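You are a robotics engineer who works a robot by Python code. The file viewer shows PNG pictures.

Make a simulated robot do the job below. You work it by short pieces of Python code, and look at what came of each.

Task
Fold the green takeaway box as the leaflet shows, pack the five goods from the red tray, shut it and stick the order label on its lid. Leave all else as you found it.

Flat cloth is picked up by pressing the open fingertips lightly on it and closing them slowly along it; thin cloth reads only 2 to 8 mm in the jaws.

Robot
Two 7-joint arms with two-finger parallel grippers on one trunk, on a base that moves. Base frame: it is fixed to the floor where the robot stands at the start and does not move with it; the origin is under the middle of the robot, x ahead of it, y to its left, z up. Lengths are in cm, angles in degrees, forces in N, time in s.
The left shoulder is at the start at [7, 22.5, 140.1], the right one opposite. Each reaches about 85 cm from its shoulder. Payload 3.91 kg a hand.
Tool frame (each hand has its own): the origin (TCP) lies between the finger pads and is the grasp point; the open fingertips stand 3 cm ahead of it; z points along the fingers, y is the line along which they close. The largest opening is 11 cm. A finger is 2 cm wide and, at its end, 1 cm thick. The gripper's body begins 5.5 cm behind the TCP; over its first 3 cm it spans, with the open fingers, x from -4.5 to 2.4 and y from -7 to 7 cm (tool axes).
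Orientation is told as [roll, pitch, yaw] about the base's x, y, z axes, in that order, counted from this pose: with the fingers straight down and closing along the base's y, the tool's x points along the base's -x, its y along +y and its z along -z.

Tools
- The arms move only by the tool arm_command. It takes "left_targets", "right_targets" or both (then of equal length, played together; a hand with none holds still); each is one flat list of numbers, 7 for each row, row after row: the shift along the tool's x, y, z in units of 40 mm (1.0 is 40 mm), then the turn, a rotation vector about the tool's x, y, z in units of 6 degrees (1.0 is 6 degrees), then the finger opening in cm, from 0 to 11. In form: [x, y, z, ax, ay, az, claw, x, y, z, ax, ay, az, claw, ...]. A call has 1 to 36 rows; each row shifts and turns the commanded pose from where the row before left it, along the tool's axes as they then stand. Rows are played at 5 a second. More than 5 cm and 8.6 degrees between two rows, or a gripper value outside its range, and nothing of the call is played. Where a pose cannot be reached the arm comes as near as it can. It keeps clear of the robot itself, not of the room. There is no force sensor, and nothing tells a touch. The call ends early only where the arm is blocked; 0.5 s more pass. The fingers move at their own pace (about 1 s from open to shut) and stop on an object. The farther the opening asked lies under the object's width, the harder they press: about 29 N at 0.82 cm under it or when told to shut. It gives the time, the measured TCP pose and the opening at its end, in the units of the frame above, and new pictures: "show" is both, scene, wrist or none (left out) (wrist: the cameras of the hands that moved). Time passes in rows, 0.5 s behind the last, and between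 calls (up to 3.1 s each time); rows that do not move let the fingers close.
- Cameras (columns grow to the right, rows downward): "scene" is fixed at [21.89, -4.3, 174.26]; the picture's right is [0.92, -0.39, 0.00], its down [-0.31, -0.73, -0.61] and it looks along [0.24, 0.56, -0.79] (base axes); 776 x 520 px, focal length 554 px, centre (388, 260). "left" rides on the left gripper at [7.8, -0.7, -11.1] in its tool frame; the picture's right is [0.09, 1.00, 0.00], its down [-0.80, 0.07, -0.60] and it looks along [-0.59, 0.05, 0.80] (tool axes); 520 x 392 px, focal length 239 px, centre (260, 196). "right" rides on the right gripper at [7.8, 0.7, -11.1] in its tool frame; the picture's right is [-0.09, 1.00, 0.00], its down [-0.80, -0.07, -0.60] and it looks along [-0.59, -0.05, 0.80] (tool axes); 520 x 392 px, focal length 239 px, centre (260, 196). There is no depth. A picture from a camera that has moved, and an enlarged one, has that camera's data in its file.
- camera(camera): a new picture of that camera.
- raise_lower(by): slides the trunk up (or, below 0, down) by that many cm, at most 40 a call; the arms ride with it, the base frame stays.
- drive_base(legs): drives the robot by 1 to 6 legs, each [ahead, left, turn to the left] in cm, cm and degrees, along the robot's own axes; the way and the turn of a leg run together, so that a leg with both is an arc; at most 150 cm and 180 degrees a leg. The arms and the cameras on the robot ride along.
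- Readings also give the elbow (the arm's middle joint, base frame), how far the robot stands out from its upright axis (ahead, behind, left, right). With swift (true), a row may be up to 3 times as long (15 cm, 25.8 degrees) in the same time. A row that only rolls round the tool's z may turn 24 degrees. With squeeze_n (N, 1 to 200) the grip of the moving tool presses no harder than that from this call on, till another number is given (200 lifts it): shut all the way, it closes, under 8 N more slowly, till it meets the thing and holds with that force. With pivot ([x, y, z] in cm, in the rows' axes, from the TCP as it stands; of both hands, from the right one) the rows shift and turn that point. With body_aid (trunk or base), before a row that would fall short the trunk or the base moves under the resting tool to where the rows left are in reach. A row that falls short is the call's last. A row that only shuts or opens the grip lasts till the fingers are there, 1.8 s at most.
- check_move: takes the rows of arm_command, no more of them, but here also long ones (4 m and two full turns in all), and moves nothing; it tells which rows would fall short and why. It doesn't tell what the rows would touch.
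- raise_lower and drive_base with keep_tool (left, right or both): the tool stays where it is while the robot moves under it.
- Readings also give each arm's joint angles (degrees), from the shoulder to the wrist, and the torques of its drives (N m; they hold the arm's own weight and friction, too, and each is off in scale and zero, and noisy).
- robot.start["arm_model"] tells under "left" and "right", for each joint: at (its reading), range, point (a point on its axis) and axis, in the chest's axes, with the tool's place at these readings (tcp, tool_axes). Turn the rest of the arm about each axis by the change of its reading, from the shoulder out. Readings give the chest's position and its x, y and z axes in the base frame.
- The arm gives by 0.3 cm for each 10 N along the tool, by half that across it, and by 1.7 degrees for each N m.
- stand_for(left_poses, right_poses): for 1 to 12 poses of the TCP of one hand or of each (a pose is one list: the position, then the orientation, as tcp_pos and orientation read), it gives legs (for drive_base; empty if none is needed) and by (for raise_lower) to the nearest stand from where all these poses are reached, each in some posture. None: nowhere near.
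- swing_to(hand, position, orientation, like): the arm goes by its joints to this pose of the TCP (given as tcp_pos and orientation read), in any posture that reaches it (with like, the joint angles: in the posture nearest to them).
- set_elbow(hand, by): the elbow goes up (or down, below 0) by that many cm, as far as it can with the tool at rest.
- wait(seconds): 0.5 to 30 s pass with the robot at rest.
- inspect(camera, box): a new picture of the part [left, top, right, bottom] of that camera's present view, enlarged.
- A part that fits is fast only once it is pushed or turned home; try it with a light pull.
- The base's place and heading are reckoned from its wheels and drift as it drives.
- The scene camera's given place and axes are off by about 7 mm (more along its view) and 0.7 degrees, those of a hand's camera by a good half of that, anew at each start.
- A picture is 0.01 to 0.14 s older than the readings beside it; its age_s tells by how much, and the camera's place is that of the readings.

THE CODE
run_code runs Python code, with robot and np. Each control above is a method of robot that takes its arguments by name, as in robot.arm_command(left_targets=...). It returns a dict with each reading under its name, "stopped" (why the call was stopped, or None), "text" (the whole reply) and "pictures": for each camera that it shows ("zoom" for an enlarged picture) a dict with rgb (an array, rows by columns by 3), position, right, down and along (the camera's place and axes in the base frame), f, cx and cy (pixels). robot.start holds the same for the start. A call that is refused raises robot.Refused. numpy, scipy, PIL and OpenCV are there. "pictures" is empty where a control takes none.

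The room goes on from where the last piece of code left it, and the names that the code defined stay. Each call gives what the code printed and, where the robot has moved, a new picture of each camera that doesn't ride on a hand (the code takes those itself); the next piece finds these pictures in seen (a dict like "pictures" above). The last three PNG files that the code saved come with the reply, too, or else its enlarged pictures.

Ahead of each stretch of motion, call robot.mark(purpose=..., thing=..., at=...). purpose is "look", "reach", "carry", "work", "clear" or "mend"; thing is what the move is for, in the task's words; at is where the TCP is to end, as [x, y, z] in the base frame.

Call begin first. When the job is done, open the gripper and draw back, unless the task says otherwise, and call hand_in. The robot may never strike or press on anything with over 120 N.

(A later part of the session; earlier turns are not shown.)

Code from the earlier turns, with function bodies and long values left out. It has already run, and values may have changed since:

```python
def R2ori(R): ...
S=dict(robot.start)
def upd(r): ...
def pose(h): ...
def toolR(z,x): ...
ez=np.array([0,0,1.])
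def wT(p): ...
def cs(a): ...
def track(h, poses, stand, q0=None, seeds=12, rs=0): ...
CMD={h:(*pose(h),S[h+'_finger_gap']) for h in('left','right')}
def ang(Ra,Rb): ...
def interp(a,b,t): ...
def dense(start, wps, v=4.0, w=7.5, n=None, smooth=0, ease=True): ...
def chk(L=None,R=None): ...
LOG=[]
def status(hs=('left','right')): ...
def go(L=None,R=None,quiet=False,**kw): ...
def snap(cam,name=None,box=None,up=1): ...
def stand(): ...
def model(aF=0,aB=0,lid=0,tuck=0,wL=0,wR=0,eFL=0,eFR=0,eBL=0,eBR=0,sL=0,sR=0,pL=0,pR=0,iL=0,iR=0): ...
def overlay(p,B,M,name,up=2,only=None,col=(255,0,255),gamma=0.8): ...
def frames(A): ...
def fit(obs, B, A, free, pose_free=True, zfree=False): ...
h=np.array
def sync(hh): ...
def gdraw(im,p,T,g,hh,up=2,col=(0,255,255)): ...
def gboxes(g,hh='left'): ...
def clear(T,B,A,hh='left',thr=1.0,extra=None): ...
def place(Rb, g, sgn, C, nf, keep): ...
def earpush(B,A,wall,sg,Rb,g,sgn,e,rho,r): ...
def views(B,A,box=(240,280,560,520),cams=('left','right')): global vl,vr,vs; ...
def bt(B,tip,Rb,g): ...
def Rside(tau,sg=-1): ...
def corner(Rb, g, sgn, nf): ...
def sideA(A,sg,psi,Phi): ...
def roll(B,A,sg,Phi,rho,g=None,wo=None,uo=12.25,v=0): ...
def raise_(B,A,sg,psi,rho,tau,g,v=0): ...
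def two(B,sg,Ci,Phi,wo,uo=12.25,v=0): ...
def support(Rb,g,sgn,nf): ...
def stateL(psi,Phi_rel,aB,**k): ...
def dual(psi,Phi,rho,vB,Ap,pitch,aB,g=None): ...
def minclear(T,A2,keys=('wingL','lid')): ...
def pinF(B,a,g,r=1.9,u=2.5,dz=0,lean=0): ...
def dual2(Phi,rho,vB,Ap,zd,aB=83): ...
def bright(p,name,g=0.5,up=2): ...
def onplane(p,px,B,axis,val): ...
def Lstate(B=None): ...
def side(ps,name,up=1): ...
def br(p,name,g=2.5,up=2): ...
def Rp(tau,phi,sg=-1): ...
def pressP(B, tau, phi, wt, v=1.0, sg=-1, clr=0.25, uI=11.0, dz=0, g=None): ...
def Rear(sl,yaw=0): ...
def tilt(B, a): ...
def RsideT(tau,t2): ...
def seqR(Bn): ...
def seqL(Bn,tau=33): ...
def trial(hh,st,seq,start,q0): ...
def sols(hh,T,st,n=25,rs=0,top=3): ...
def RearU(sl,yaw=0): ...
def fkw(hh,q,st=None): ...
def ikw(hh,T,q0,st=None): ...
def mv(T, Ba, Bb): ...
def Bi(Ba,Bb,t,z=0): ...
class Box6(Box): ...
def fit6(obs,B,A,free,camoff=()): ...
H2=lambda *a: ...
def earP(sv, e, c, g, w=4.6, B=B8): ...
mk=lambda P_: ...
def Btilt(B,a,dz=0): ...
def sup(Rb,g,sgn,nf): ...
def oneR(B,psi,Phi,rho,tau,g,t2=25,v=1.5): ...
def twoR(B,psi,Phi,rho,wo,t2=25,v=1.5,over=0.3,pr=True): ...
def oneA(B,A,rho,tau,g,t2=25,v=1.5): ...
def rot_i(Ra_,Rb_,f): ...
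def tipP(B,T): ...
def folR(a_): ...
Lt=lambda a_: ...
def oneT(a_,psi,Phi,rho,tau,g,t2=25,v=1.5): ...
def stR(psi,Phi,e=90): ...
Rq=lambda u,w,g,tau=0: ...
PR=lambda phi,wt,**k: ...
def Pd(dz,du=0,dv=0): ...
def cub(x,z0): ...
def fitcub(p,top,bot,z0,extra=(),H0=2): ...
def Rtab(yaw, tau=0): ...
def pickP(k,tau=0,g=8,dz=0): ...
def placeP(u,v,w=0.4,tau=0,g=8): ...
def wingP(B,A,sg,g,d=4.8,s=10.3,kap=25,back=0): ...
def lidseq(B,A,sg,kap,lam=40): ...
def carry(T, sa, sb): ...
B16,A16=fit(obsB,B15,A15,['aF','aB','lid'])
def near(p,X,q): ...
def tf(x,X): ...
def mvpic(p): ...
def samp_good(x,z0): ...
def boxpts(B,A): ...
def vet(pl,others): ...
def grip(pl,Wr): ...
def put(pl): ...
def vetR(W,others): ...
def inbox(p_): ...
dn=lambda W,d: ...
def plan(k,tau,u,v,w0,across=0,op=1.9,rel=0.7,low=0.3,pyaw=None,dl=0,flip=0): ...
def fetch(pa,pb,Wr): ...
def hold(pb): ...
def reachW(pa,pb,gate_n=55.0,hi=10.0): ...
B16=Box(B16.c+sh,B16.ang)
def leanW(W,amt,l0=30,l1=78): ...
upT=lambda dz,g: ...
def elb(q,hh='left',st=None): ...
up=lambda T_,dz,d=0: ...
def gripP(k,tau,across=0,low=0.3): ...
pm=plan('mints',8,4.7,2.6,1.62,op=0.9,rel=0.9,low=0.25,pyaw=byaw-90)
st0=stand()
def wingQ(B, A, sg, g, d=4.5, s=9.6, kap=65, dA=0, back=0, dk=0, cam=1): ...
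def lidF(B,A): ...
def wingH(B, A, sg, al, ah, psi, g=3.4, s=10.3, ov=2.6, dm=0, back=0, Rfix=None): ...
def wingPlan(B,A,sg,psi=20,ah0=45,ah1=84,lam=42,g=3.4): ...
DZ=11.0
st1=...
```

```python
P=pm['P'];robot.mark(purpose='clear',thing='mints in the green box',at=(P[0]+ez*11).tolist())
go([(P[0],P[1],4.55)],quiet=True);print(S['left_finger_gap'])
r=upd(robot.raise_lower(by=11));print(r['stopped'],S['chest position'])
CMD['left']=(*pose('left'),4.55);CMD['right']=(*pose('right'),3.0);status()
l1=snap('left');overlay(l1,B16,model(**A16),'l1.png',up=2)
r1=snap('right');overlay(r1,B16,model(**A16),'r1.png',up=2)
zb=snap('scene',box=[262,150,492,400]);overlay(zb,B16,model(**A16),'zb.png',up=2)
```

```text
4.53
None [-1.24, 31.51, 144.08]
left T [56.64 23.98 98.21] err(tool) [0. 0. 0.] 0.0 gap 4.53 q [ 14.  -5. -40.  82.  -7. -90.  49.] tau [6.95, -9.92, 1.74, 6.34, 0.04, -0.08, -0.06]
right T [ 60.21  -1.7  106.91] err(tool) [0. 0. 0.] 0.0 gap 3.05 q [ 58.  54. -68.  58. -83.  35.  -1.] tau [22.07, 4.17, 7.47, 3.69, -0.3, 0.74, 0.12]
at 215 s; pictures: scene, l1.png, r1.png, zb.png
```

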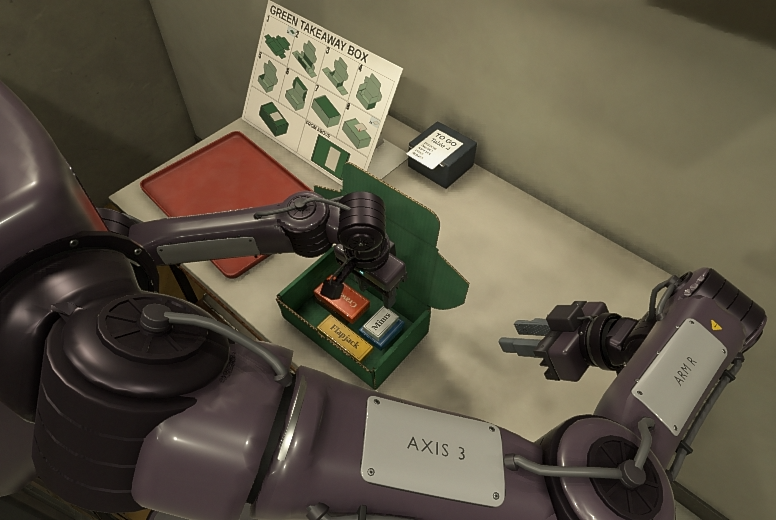

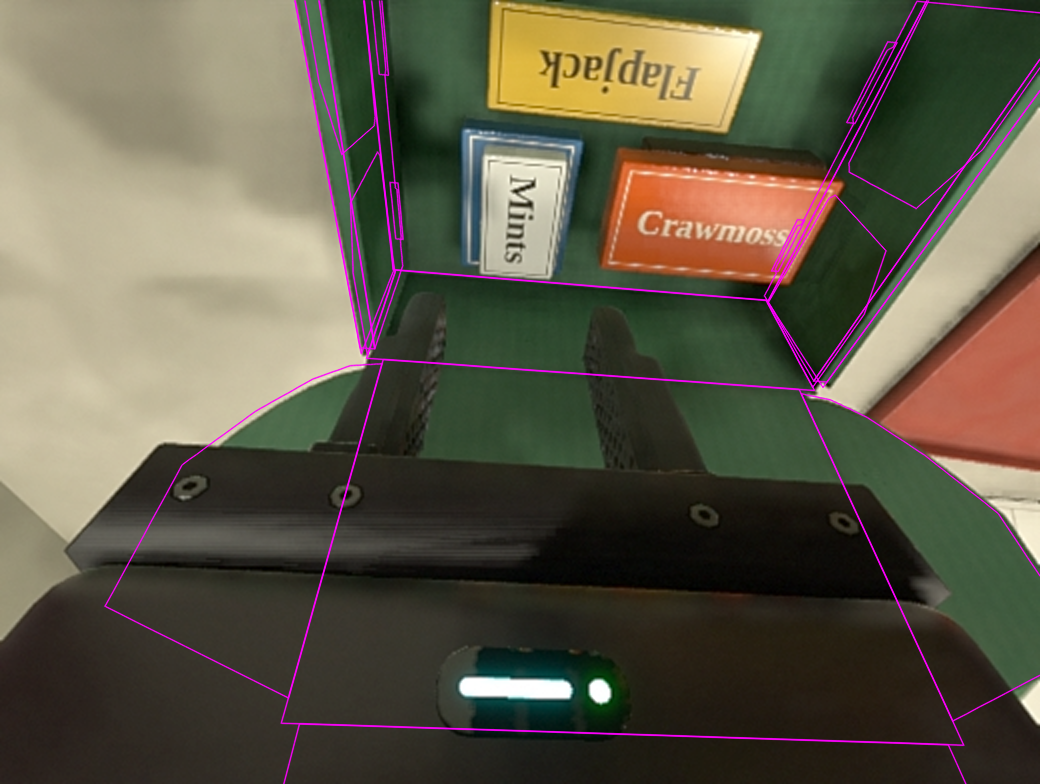

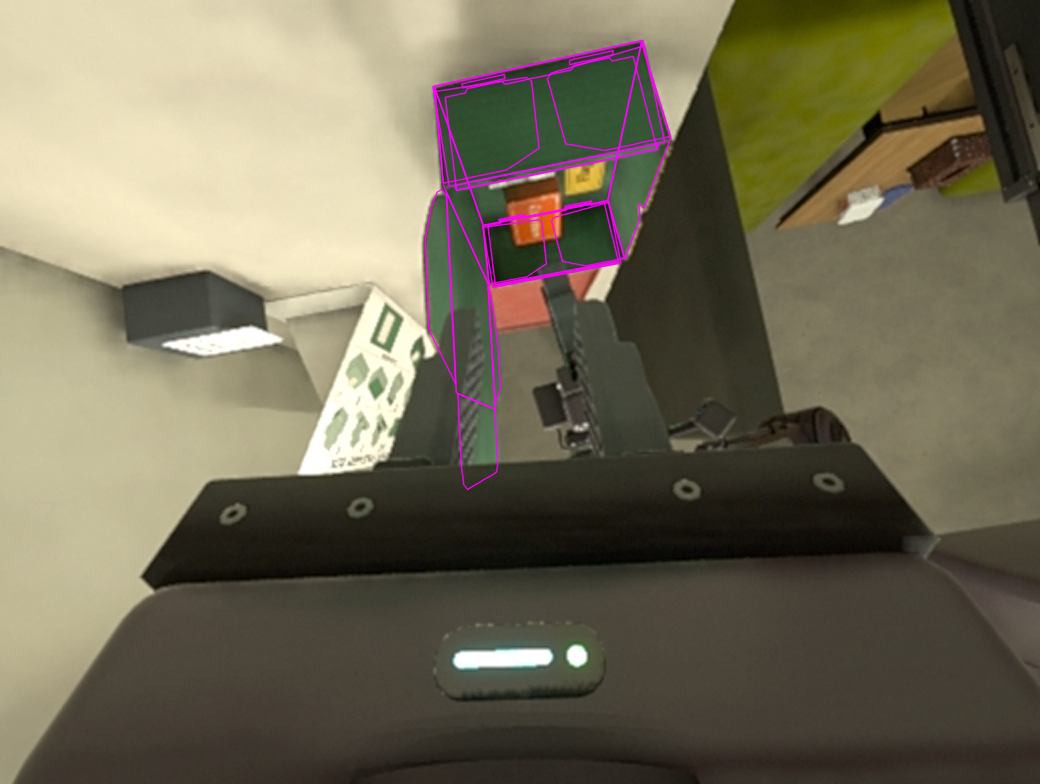

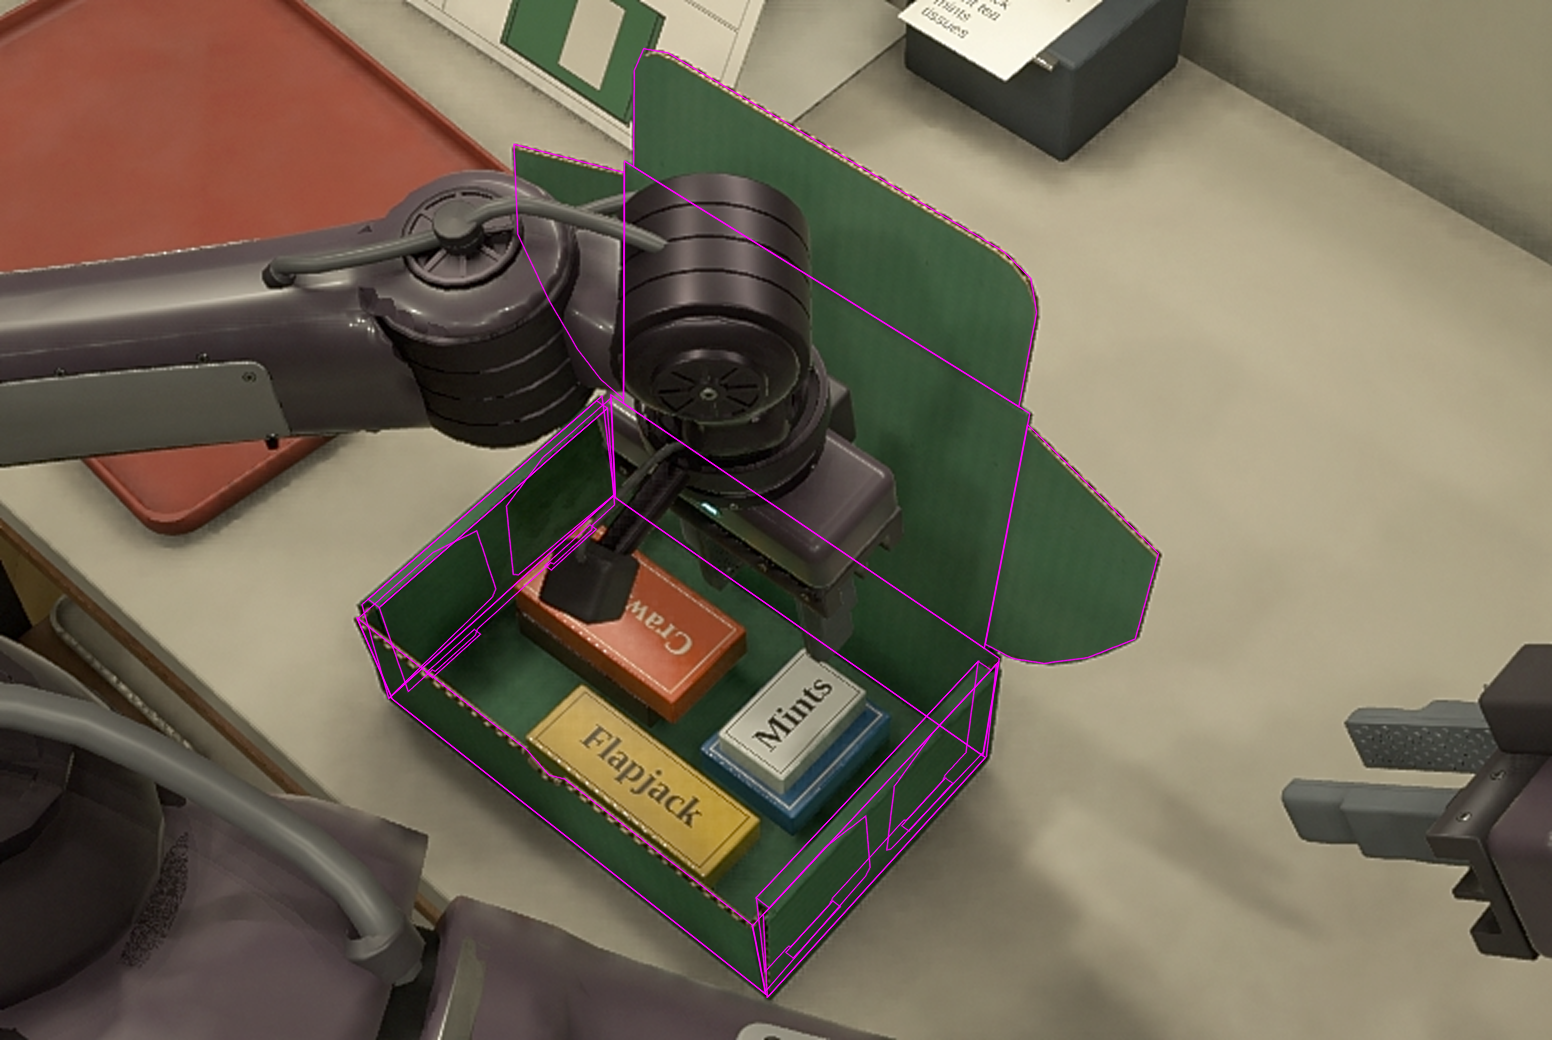

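```python
PSI=18;AH0=50
PL={hh:wingPlan(B16,A16,sg,PSI,ah0=AH0,g=3.5) for hh,sg in (('left',-1),('right',1))}
preL=wingH(B16,A16,-1,0,AH0,PSI,3.5,dm=-0.45,back=3.5);preR=wingH(B16,A16,1,0,AH0,PSI,3.5,dm=-0.45,back=3.5)
c=CMD['left'];m=interp(c,preL,0.75);via=bt(B16,[-14.5,2.5,18],B16.R.T@m[1],3.5)
WL=dense(c,[via,preL],v=4,w=7.5,smooth=2);WR=dense(CMD['right'],[preR],n=len(WL))
b=track('left',[w[:2] for w in WL],stand(),q0=S['left_joint angles']);print(b[1],b[2])
for w,q in zip(WL,b[3]): print(tipP(B16,w),np.round(q),elb(q),clear(w,B16,A16,'left',1.5))
for w in WR:
    cl=clear(w,B16,A16,'right',1.5)
    if cl: print('R',tipP(B16,w),cl)
chk(WL,WR)
print('joint path');q0=h(S['left_joint angles']);q1,e,a=ikw('left',preL,[-10,20,-5,93,-40,0,15]);print(np.round(q1),elb(q1))
for s in np.linspace(0,1,11):
    q=q0+(q1-q0)*s;p,R_=fkw('left',q);print(tipP(B16,(p,R_)),elb(q),clear((p,R_,4.5),B16,A16,'left',1.5))
```

```text
0.0005750871059474712 20.673308598923796
[ 3.2  1.8 13.4] [ 13.  -2. -40.  85.  -8. -87.  48.] [ 26.  50. 115.] {}
[ 0.7  2.  14. ] [  8.   4. -39.  93. -10. -82.  47.] [ 24.  53. 115.] {}
[-1.9  2.1 14.6] [  4.  10. -37. 100. -13. -75.  45.] [ 22.  56. 115.] {}
[-4.4  2.3 15.2] [ -0.  16. -34. 106. -15. -67.  44.] [ 19.  59. 115.] {}
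[-6.9  2.4 15.9] [ -4.  22. -31. 110. -18. -58.  44.] [ 17.  63. 116.] {}
[-9.3  2.7 16.5] [ -8.  28. -27. 112. -19. -48.  43.] [ 16.  66. 117.] {}
[-11.6   3.   17.1] [-12.  34. -24. 113. -18. -36.  42.] [ 15.  68. 119.] {}
[-13.7   3.5  17.7] [-14.  39. -22. 112. -17. -25.  40.] [ 14.  70. 121.] {}
[-15.4   4.7  18.1] [-15.  42. -20. 109. -17. -13.  38.] [ 14.  72. 122.] {}
[-16.5   6.7  18.2] [-12.  42. -20. 103. -17.  -2.  35.] [ 15.  72. 122.] {'wingL/tip+': 1.0}
[-17.1   7.8  18.3] [-10.  42. -21.  99. -18.   4.  34.] [ 16.  72. 122.] {'wingL/tip+': 0.7}
R [17.7  7.6 18.5] {'wingR/tip-': 1.2}
R [17.1  7.8 18.3] {'wingR/tip-': 0.7}
check 11 rows: every row is in reach
joint path
[-14.  26.  -3.  97. -36.  -2.  20.] [ 13.  65. 117.]
[ 4.2  1.5 13.5] [ 27.  48. 116.] {}
[ 2.6  3.3 11.9] [ 26.  50. 115.] {}
[ 0.7  4.9 10.7] [ 24.  52. 115.] {}
[-1.3  6.3 10. ] [ 23.  53. 115.] {'lid/motor': 1.4, 'lid/tip+': 0.5, 'lid/fin+': 1.4, 'lid/tip-': 1.4}
[-3.6  7.5  9.8] [ 21.  55. 114.] {'back/tip+': 1.1, 'lid/motor': 0.9, 'lid/tip+': -0.4, 'lid/fin+': 0.2, 'lid/tip-': 0.5}
[-6.   8.4 10.1] [ 20.  57. 115.] {'back/tip+': 1.1, 'lid/motor': 0.7, 'lid/tip+': -0.6, 'lid/fin+': -0.3, 'lid/tip-': -0.1, 'lid/fin-': 1.1, 'wingL/rail': 1.3, 'wingL/motor': 0.8, 'wingL/tip+': 0.8, 'wingL/fin+': 0.0}
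[-8.4  9.  10.9] [ 19.  58. 115.] {'lid/tip+': 0.1, 'lid/fin+': 0.5, 'lid/tip-': -0.3, 'lid/fin-': 1.0, 'wingL/rail': 1.1, 'wingL/motor': 0.9, 'wingL/tip+': -0.4, 'wingL/fin+': -0.7}
[-10.8   9.2  12.1] [ 17.  60. 115.] {'lid/tip-': -0.1, 'lid/fin-': 1.2, 'wingL/motor': 1.4, 'wingL/tip+': -0.3, 'wingL/fin+': -0.8, 'wingL/tip-': 1.5}
[-13.1   9.1  13.8] [ 16.  62. 116.] {'lid/tip-': 0.3, 'wingL/tip+': -0.5, 'wingL/fin+': -0.6, 'wingL/tip-': 0.2}
[-15.2   8.7  15.9] [ 15.  63. 117.] {'wingL/tip+': 0.1, 'wingL/fin+': 0.6, 'wingL/tip-': 1.2}
[-17.1   7.8  18.3] [ 13.  65. 117.] {'wingL/tip+': 1.1}
at 215 s; pictures: scene
```

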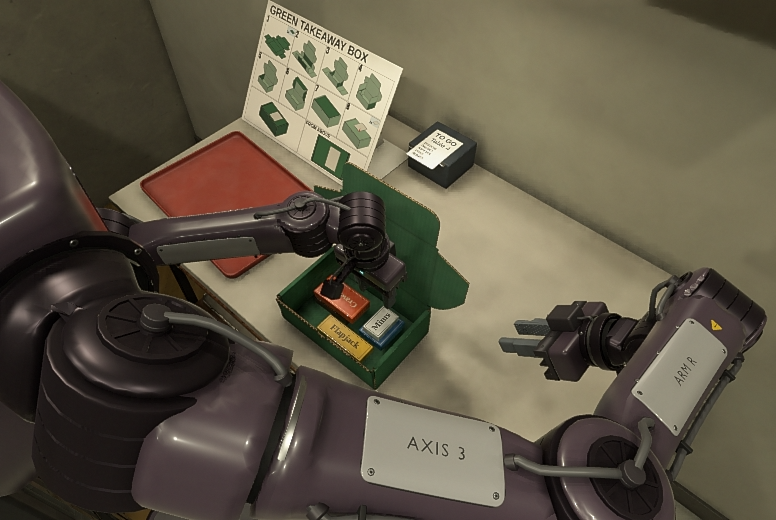

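```python
stg=bt(B16,[-18.5,2.2,20.0],B16.R.T@preL[1],3.5)
for seed in ([-15,15,0,100,-50,0,10],[-18,10,5,100,-60,0,5]):
    q1,e,a=ikw('left',stg,seed);print(np.round(q1),elb(q1))
q1,e,a=ikw('left',stg,[-18,10,5,100,-60,0,5])
for s in np.linspace(0,1,11):
    q=q0+(q1-q0)*s;p,R_=fkw('left',q);print(tipP(B16,(p,R_)),round(p[2],1),elb(q),clear((p,R_,4.55),B16,A16,'left',2.0))
pre,P1,P2=PL['left'];seq=dense(stg,[preL,pre[1]],v=3)+P1+P2
b=track('left',[w[:2] for w in seq],stand(),q0=q1)
for q in b[3][::3]: print(np.round(q),elb(q))
```

```text
[-26.  22.   7. 108. -41.  -2.  18.] [  8.  64. 118.]
[-26.  19.  10. 107. -45.  -4.  16.] [  8.  62. 118.]
[ 4.2  1.5 13.5] 98.5 [ 27.  48. 116.] {}
[ 3.   2.8 12.1] 97.1 [ 25.  50. 115.] {}
[ 1.3  4.  11.2] 96.1 [ 23.  51. 115.] {}
[-0.8  5.  10.7] 95.5 [ 21.  52. 114.] {'lid/tip+': 1.9}
[-3.2  5.7 10.6] 95.3 [ 19.  54. 114.] {'lid/tip+': 1.0}
[-5.9  6.1 11.1] 95.5 [ 17.  55. 114.] {'lid/tip+': 0.5, 'lid/fin+': 1.6, 'wingL/tip+': 1.8, 'wingL/fin+': 1.7}
[-8.6  6.1 12. ] 96.2 [ 15.  57. 115.] {'lid/tip+': 0.7, 'wingL/tip+': 0.5, 'wingL/fin+': 1.6}
[-11.4   5.7  13.4] 97.4 [ 13.  58. 115.] {'wingL/tip+': 0.8}
[-14.    5.   15.2] 99.0 [ 11.  59. 116.] {'wingL/tip+': 1.7}
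[-16.4   3.8  17.5] 101.0 [  9.  61. 117.] {}
[-18.5   2.2  20. ] 103.3 [  8.  62. 118.] {}
[-24.  23.   6. 106. -40.  -2.  18.] [  9.  64. 118.]
[-10.  22.  -3.  93. -37.  -3.  17.] [ 15.  63. 116.]
[-14.  18.  -7.  98. -23. -11.  16.] [ 13.  61. 116.]
[-19.  12. -17. 105.   5. -22.   9.] [ 10.  58. 116.]
[-19.  12. -29. 106.  25. -23.   5.] [ 10.  57. 116.]
[-16.  13. -38. 105.  33. -24.   5.] [ 12.  58. 115.]
[-13.  16. -43. 105.  37. -25.   7.] [ 13.  59. 115.]
[-17.  19. -48. 104.  43. -20.  10.] [ 11.  61. 116.]
[-18.  20. -52. 100.  46. -15.  13.] [ 10.  61. 116.]
at 215 s; pictures: none, as the robot has not moved
```

```python
stg=bt(B16,[-18.3,-0.6,20.0],B16.R.T@preL[1],3.5)
q1,e,a=ikw('left',stg,[-28,14,14,108,-55,0,12]);print(np.round(q1),elb(q1))
mn=min(min(list(clear((*fkw('left',q0+(q1-q0)*s),4.55),B16,A16,'left',3.0).values())+[3]) for s in np.linspace(0,1,21));print('min clearance',mn)
if mn>1.2:
    robot.mark(purpose='reach',thing="the two side wings of the box's lid",at=preL[0].tolist())
    r=upd(robot.swing_to(hand='left',position=stg[0].tolist(),orientation=list(map(float,R2ori(stg[1]))),like=[float(x) for x in q1]));LOG.append(r['text'])
    print(r['stopped']);CMD['left']=(*pose('left'),4.55);status(['left']);print(np.round(wT(h(S['left_elbow']))))
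    if not r['stopped'] and wT(h(S['left_elbow']))[1]<65:
        WR=dense(CMD['right'],[preR],v=4,w=7.5);WL=dense(CMD['left'],[preL],n=len(WR))
        if chk(WL,WR): go(WL,WR);print(np.round(wT(h(S['left_elbow']))))
        l1=snap('left');overlay(l1,B16,model(**A16),'l1.png',up=2)
        r1=snap('right');overlay(r1,B16,model(**A16),'r1.png',up=2)
```

```text
[-31.  18.  11. 111. -44.  -2.  14.] [  5.  62. 119.]
min clearance 1.9
None
left T [ 51.83  48.56 103.3 ] err(tool) [0. 0. 0.] 0.0 gap 4.53 q [-32.  19.  11. 112. -43.  -2.  15.] tau [0.97, 5.58, 3.95, 5.62, 0.21, 0.63, 0.01]
[  4.  62. 119.]
check 9 rows: every row is in reach
t 220.1
left T [ 60.31  47.76 101.54] err(tool) [0.01 0.07 0.03] 0.3 gap 3.49 q [-14.  19.   4.  97. -42.  -4.  15.] tau [3.7, 5.52, 4.25, 5.88, 0.25, 0.59, -0.04]
right T [ 61.64  10.01 101.73] err(tool) [-0.2   0.14  0.06] 0.1 gap 3.45 q [  2.  55. -37.  96. -10.  11.  44.] tau [12.86, 5.22, 7.09, 8.65, 1.39, 0.87, 0.08]
[ 13.  62. 116.]
at 220 s; pictures: scene, l1.png, r1.png
```

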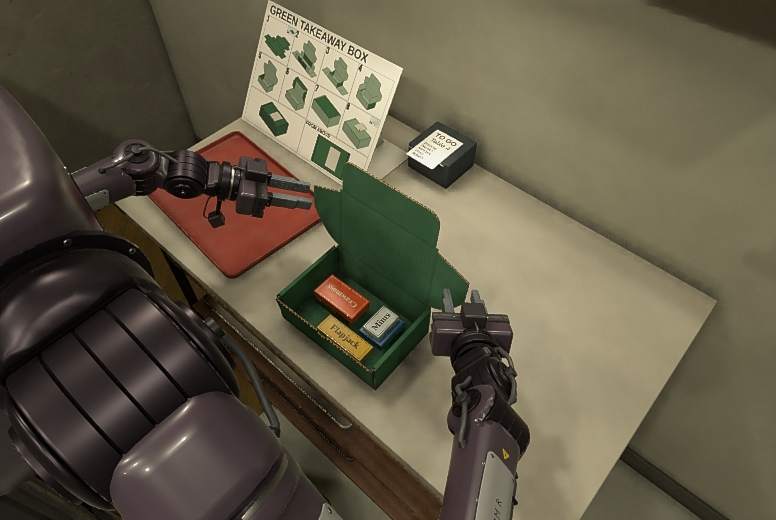

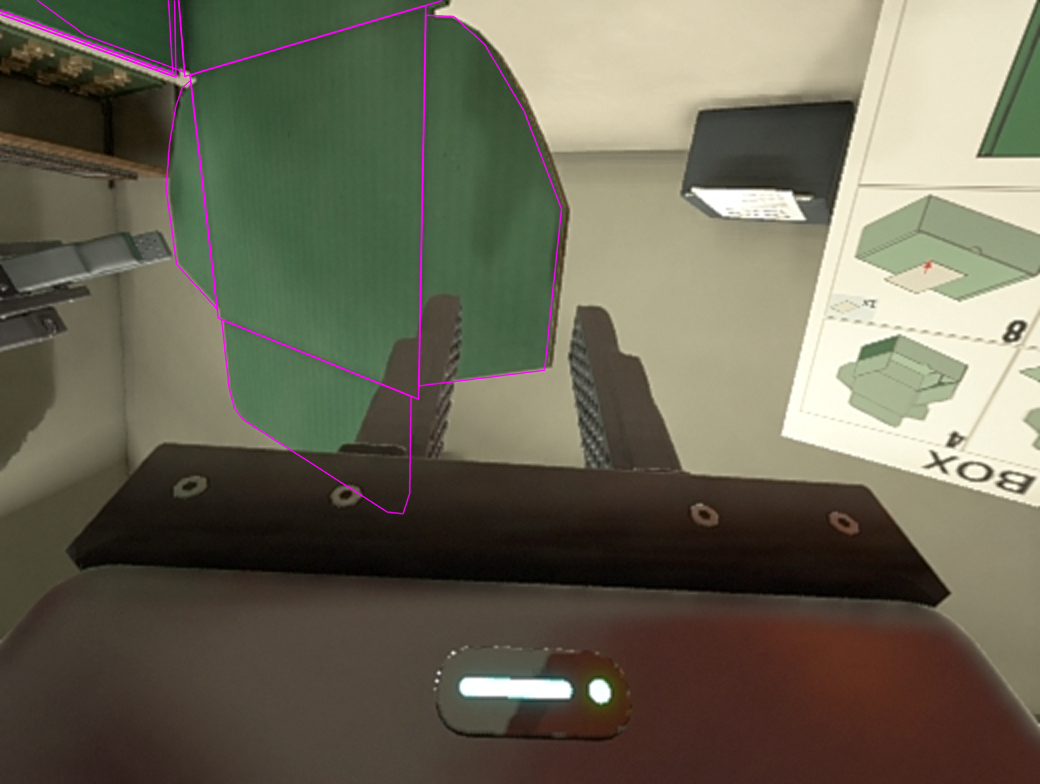

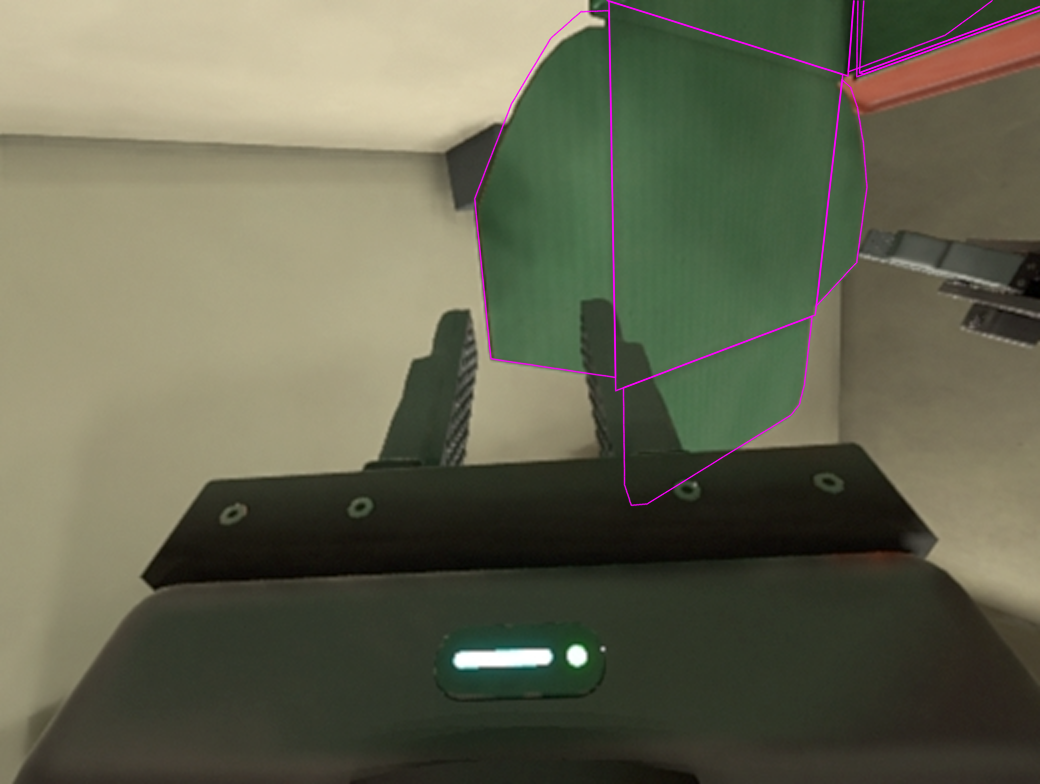

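```python
def wseq(hh):
    pre,P1,P2=PL[hh];return dense(CMD[hh],[pre[1]],n=2,ease=False)+P1
WL,WR=wseq('left'),wseq('right')
for hh,W in (('left',WL),('right',WR)):
    print(max(ang(a[1],b[1]) for a,b in zip(W[:-1],W[1:])))
Af=dict(A16,wL=103,wR=103,lid=A16['lid']-4)
print(clear(WL[-1],B16,Af,'left',1.0),clear(WR[-1],B16,Af,'right',1.0))
Ae=dict(A16,wL=103,wR=103,lid=43.3,aB=88.7)
print(clear(PL['left'][2][-1],B16,Ae,'left',1.5),clear(PL['right'][2][-1],B16,Ae,'right',1.5))
if chk(WL+PL['left'][2],WR+PL['right'][2]):
    robot.mark(purpose='work',thing="fold the two side wings of the box's lid inward",at=WL[-1][0].tolist())
    go(WL,WR);print(np.round(wT(h(S['left_elbow']))))
    l1=snap('left');overlay(l1,B16,model(**Af),'l1.png',up=2)
    r1=snap('right');overlay(r1,B16,model(**Af),'r1.png',up=2)
    zb=snap('scene',box=[262,150,492,400]);overlay(zb,B16,model(**Af),'zb.png',up=2)
```

```text
8.10158856798875
8.101588567988754
{'wingL/tip+': 0.0, 'wingL/fin+': 0.7} {'wingR/tip-': -0.0, 'wingR/fin-': 0.7}
{'wingL/tip+': 0.0, 'wingL/fin+': 0.4} {'wingR/tip-': -0.0, 'wingR/fin-': 0.4}
check 23 rows: every row is in reach
t 223.4
left T [ 57.75  37.1  101.18] err(tool) [ 0.06 -0.08  0.08] 0.3 gap 3.57 q [-26.  -8. -20. 106.  18. -18. -13.] tau [1.94, -6.15, -3.74, 6.02, -0.93, 0.44, -0.06]
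right T [ 58.39  20.29 101.5 ] err(tool) [-0.24  0.14 -0.04] 0.4 gap 3.5 q [ -7.  28. -48. 106.  34. -29.  19.] tau [7.96, -0.33, 1.51, 12.61, 0.08, 0.99, 0.06]
[  7.  47. 117.]
at 223 s; pictures: scene, l1.png, r1.png, zb.png
```

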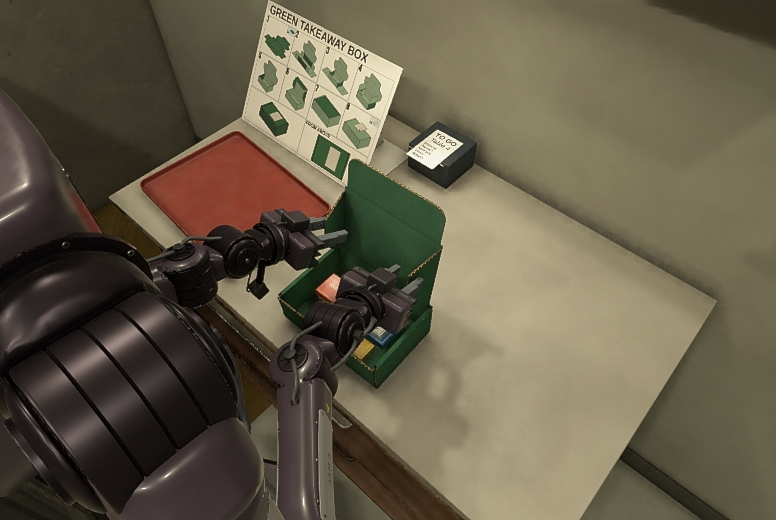

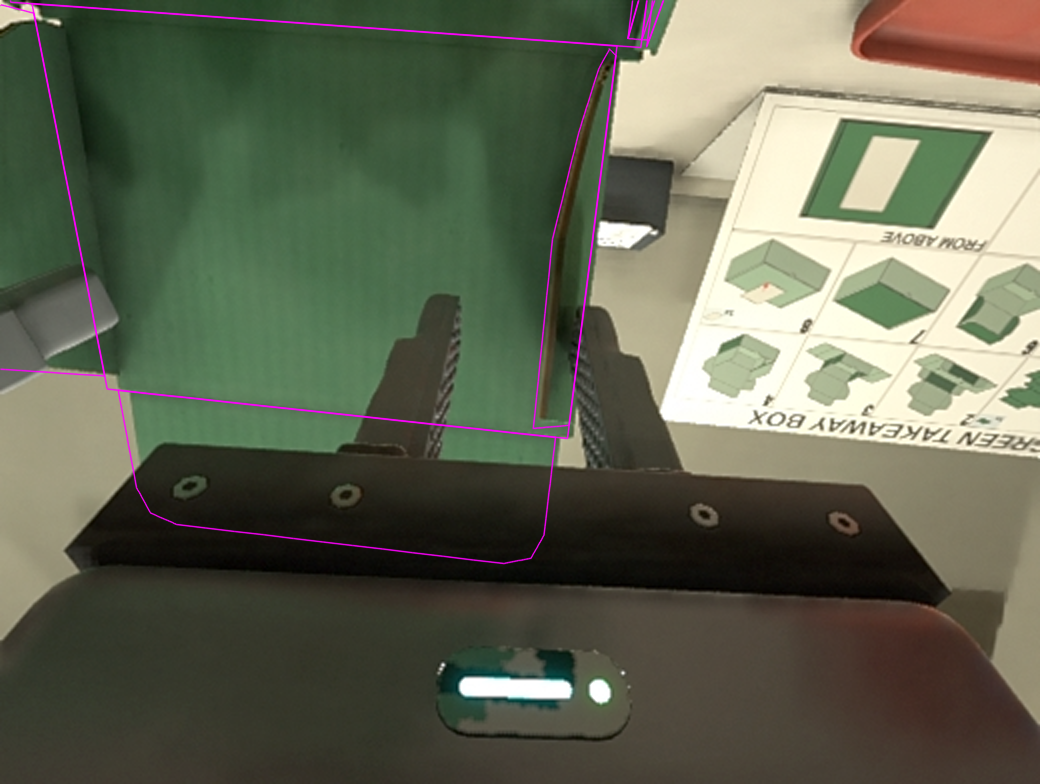

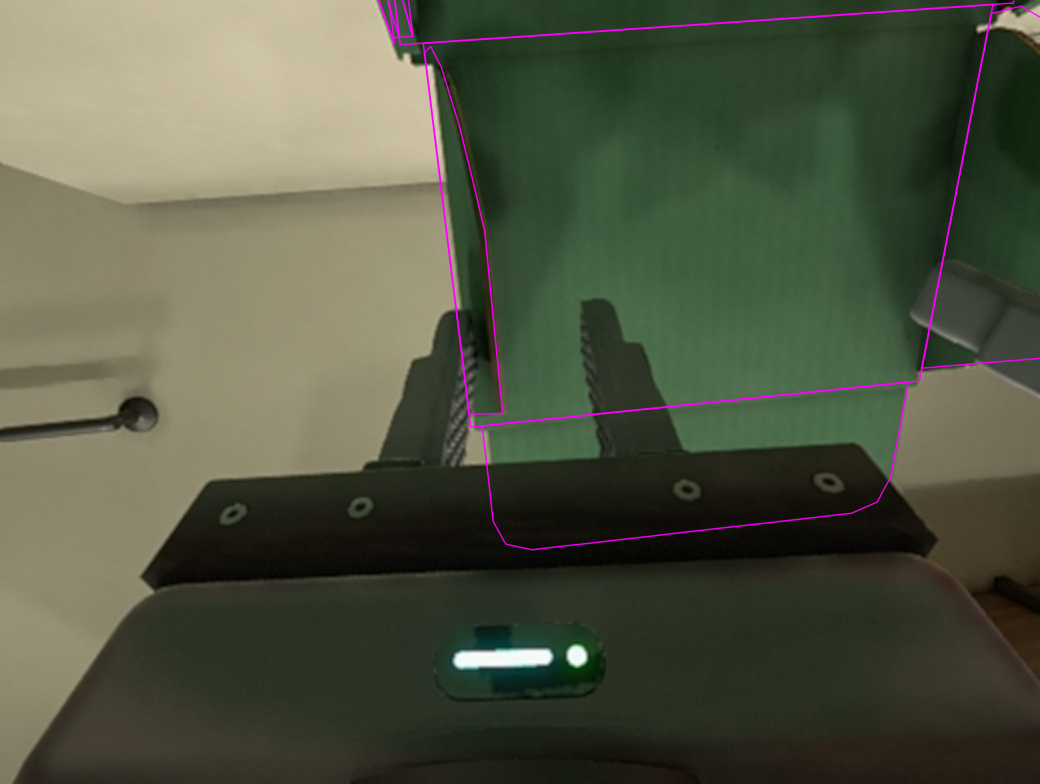

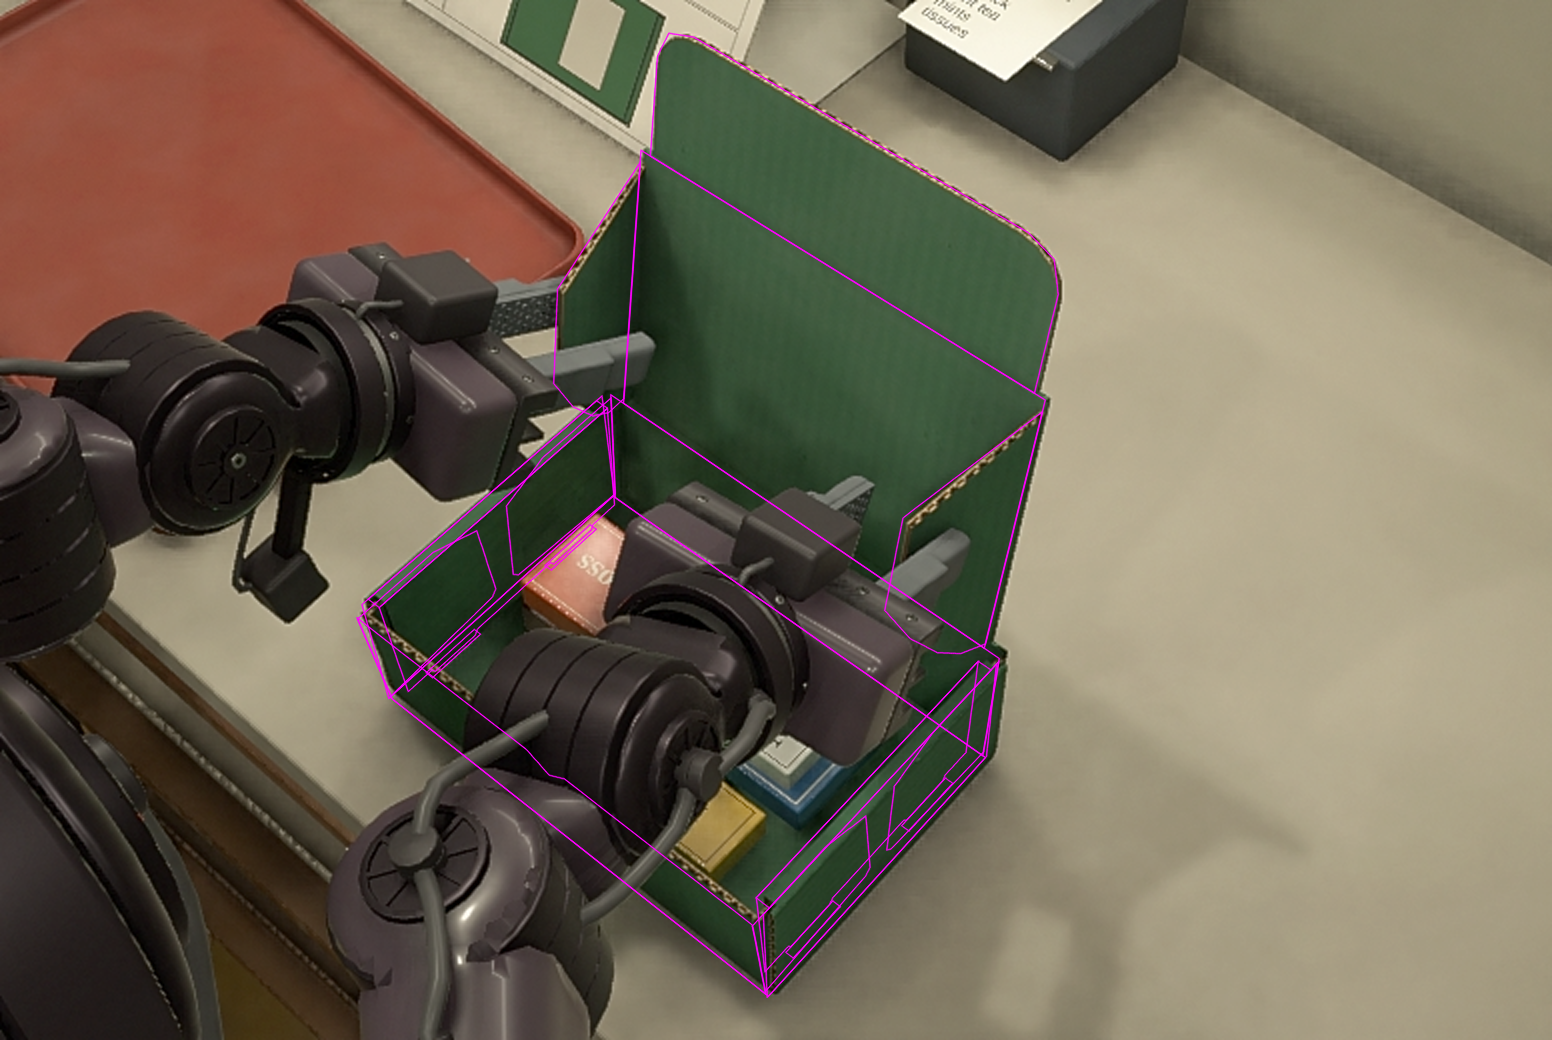

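```python
WL,WR=PL['left'][2],PL['right'][2]
if chk(WL,WR):
    robot.mark(purpose='work',thing="tilt the box's lid so that its wings enter the box",at=WL[-1][0].tolist())
    go(WL,WR);print(np.round(wT(h(S['left_elbow']))))
    l1=snap('left');overlay(l1,B16,model(**Ae),'l1.png',up=2)
    r1=snap('right');overlay(r1,B16,model(**Ae),'r1.png',up=2)
    zb=snap('scene',box=[262,150,492,400]);overlay(zb,B16,model(**Ae),'zb.png',up=2)
```

```text
check 8 rows: every row is in reach
t 225.5
left T [49.52 36.87 95.43] err(tool) [ 0.01 -0.03 -0.14] 0.2 gap 3.53 q [-36.  -5. -22. 102.  17.  -4. -10.] tau [-0.79, -3.97, -2.58, 6.04, -0.47, 0.5, -0.01]
right T [50.29 20.   95.51] err(tool) [-0.14  0.15 -0.02] 0.3 gap 3.45 q [-16.  28. -52. 102.  42. -16.  19.] tau [3.61, 0.5, 1.47, 12.06, 0.62, 0.97, 0.13]
[  2.  49. 119.]
at 225 s; pictures: scene, l1.png, r1.png, zb.png
```

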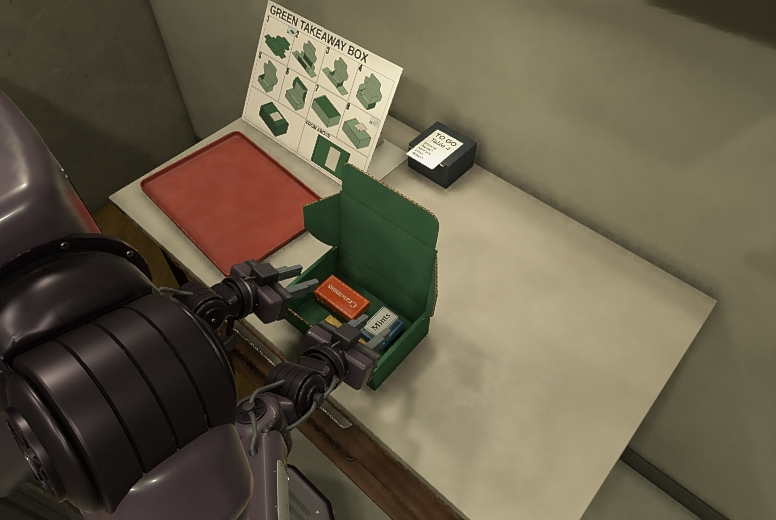

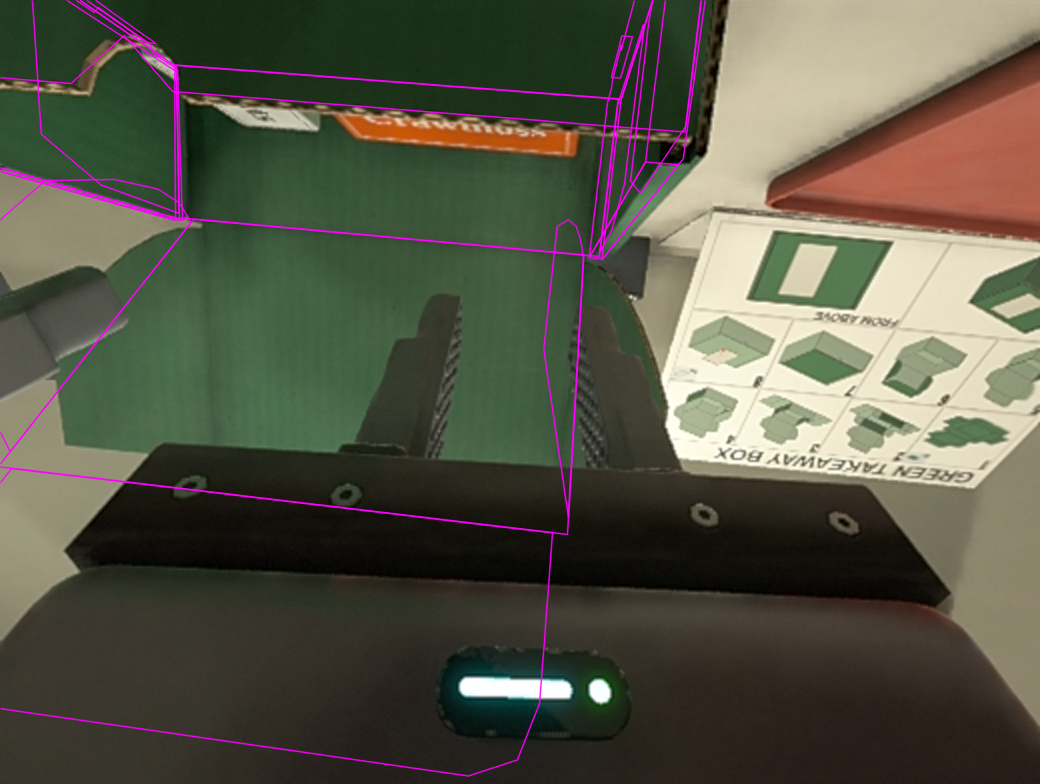

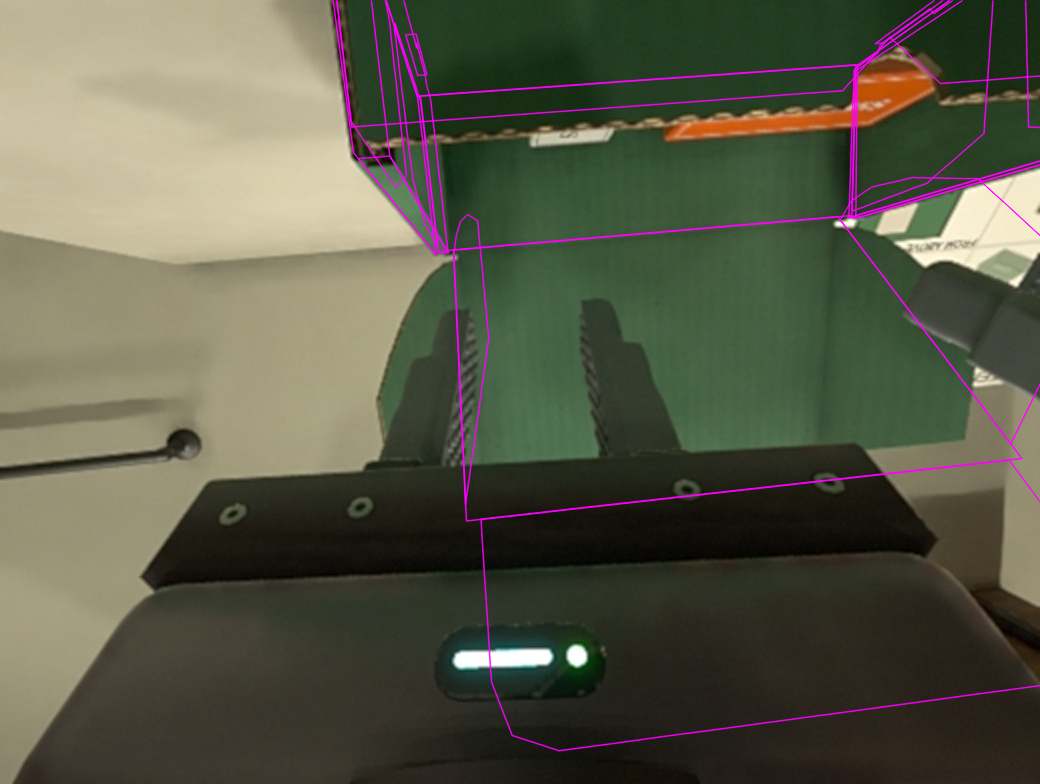

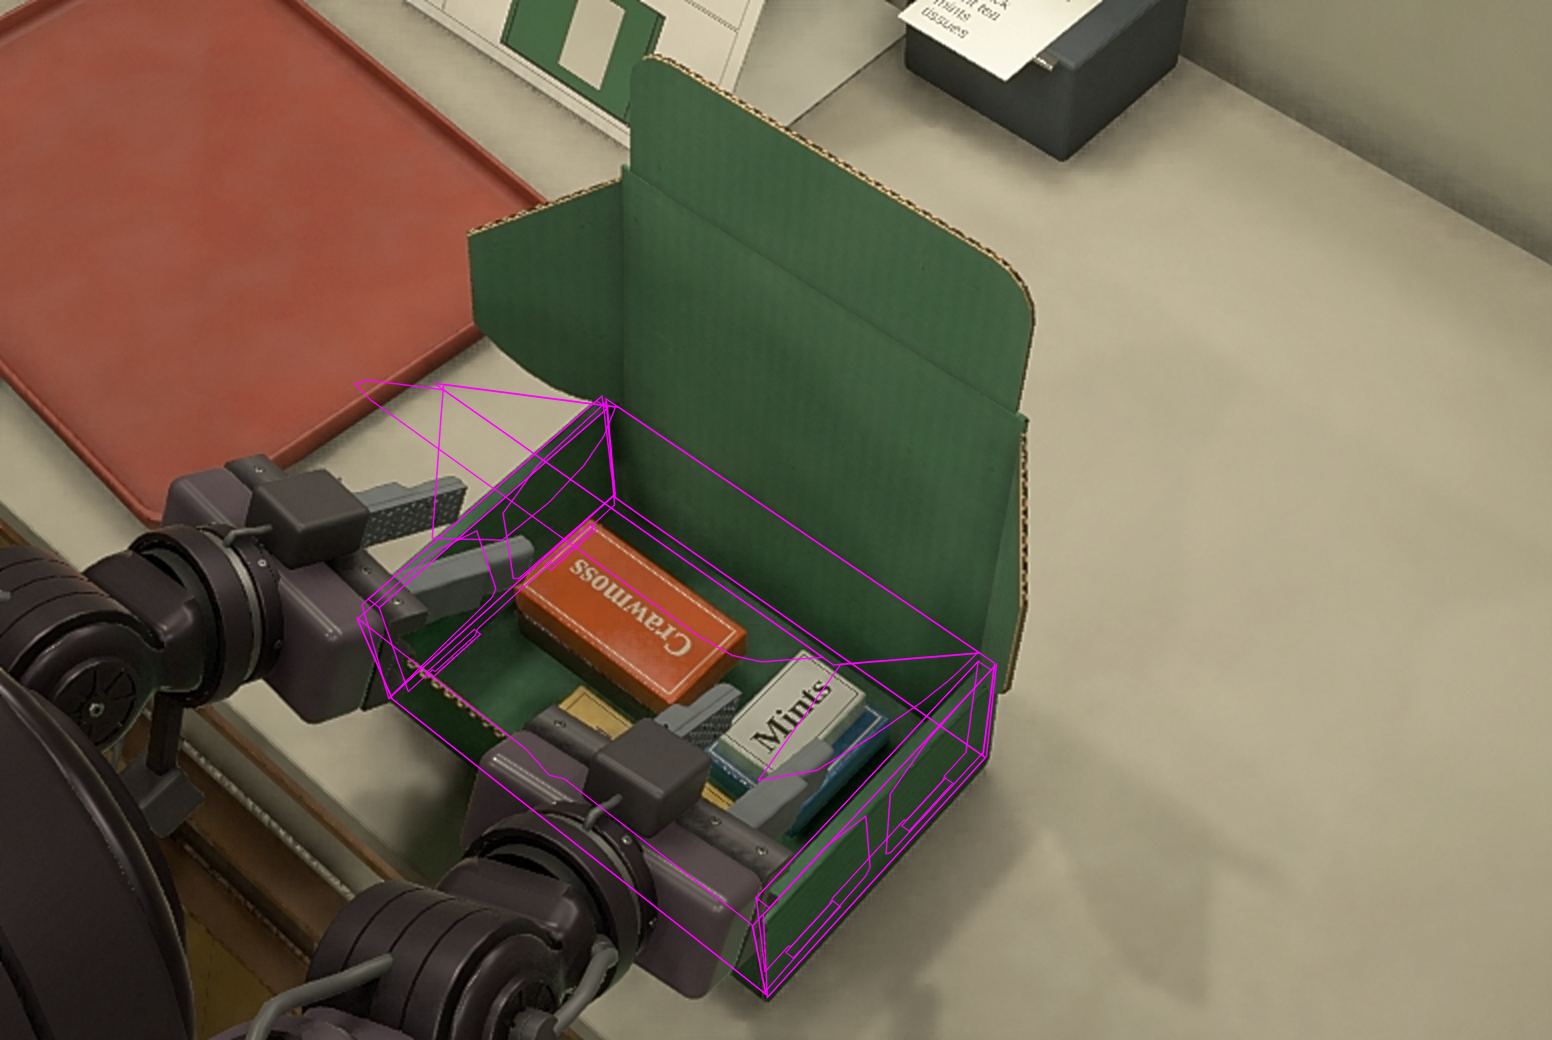

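```python
An=dict(A16,wL=47,wR=47)
P2x=lambda x,y:h([x/2,y/2])
obs=[(zb,'wingL',(-17.43,15.33+11.8,0),P2x(469,233)),(zb,'wingL',(-17.43,15.33+6.5,0),P2x(474,322)),(zb,'lid',(-10.73,30.28,0),P2x(624,166)),(zb,'lid',(10.73,30.28,0),P2x(1028,416)),
(zb,'wingR',(17.43,15.33+11.8,0),P2x(1025,604)),(zb,'wingR',(17.43,15.33+6.5,0),P2x(1006,692)),(zb,'base',(11.8,-7.75,0),P2x(767,1001)),(zb,'base',(11.8,7.75,0),P2x(988,762)),
(zb,'tuck',(-8.4,37.28,0),P2x(657,55)),
(l1,'front',(-1.1,-15.2,0),P2x(183,97)),(l1,'front',(1.1,-15.2,0),P2x(88,92)),(l1,'front',(-11.6,-15.2,0),P2x(700,140)),
(r1,'front',(1.1,-15.2,0),P2x(942,101)),(r1,'front',(11.6,-15.2,0),P2x(356,150)),(l1,'lid',(10.73,15.33,0),P2x(200,224)),(r1,'lid',(-10.73,15.33,0),P2x(836,222)),(r1,'lid',(10.73,15.33,0),P2x(456,256))]
B17,A17=fit(obs,B16,An,['wL','wR','lid','aB','aF'])
overlay(zb,B17,model(**A17),'zb.png',up=2);overlay(l1,B17,model(**A17),'l1.png',up=2);overlay(r1,B17,model(**A17),'r1.png',up=2)
print(np.round(wT(B16.c),2))
```

```text
T [55.09 28.64 82.12] ang-TA -88.18 {'wL': 52.6, 'wR': 50.5, 'lid': -0.4, 'aB': 85.3, 'aF': 87.5} res cm [-0.08  0.05  0.02 -0.04 -0.13 -0.15 -0.12  0.03 -0.05 -0.03  0.06 -0.27 -0.09 -0.06 -0.09 -0.17  0.19  0.05  0.06  0.   -0.05 -0.06 -0.2  -0.03
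 -2.2  -0.13  0.02 -0.41 -0.06 -0.21 -0.16 -0.22 -0.07 -0.3 ]
[55.16 28.56 82.11]
at 225 s; pictures: zb.png, l1.png, r1.png
```

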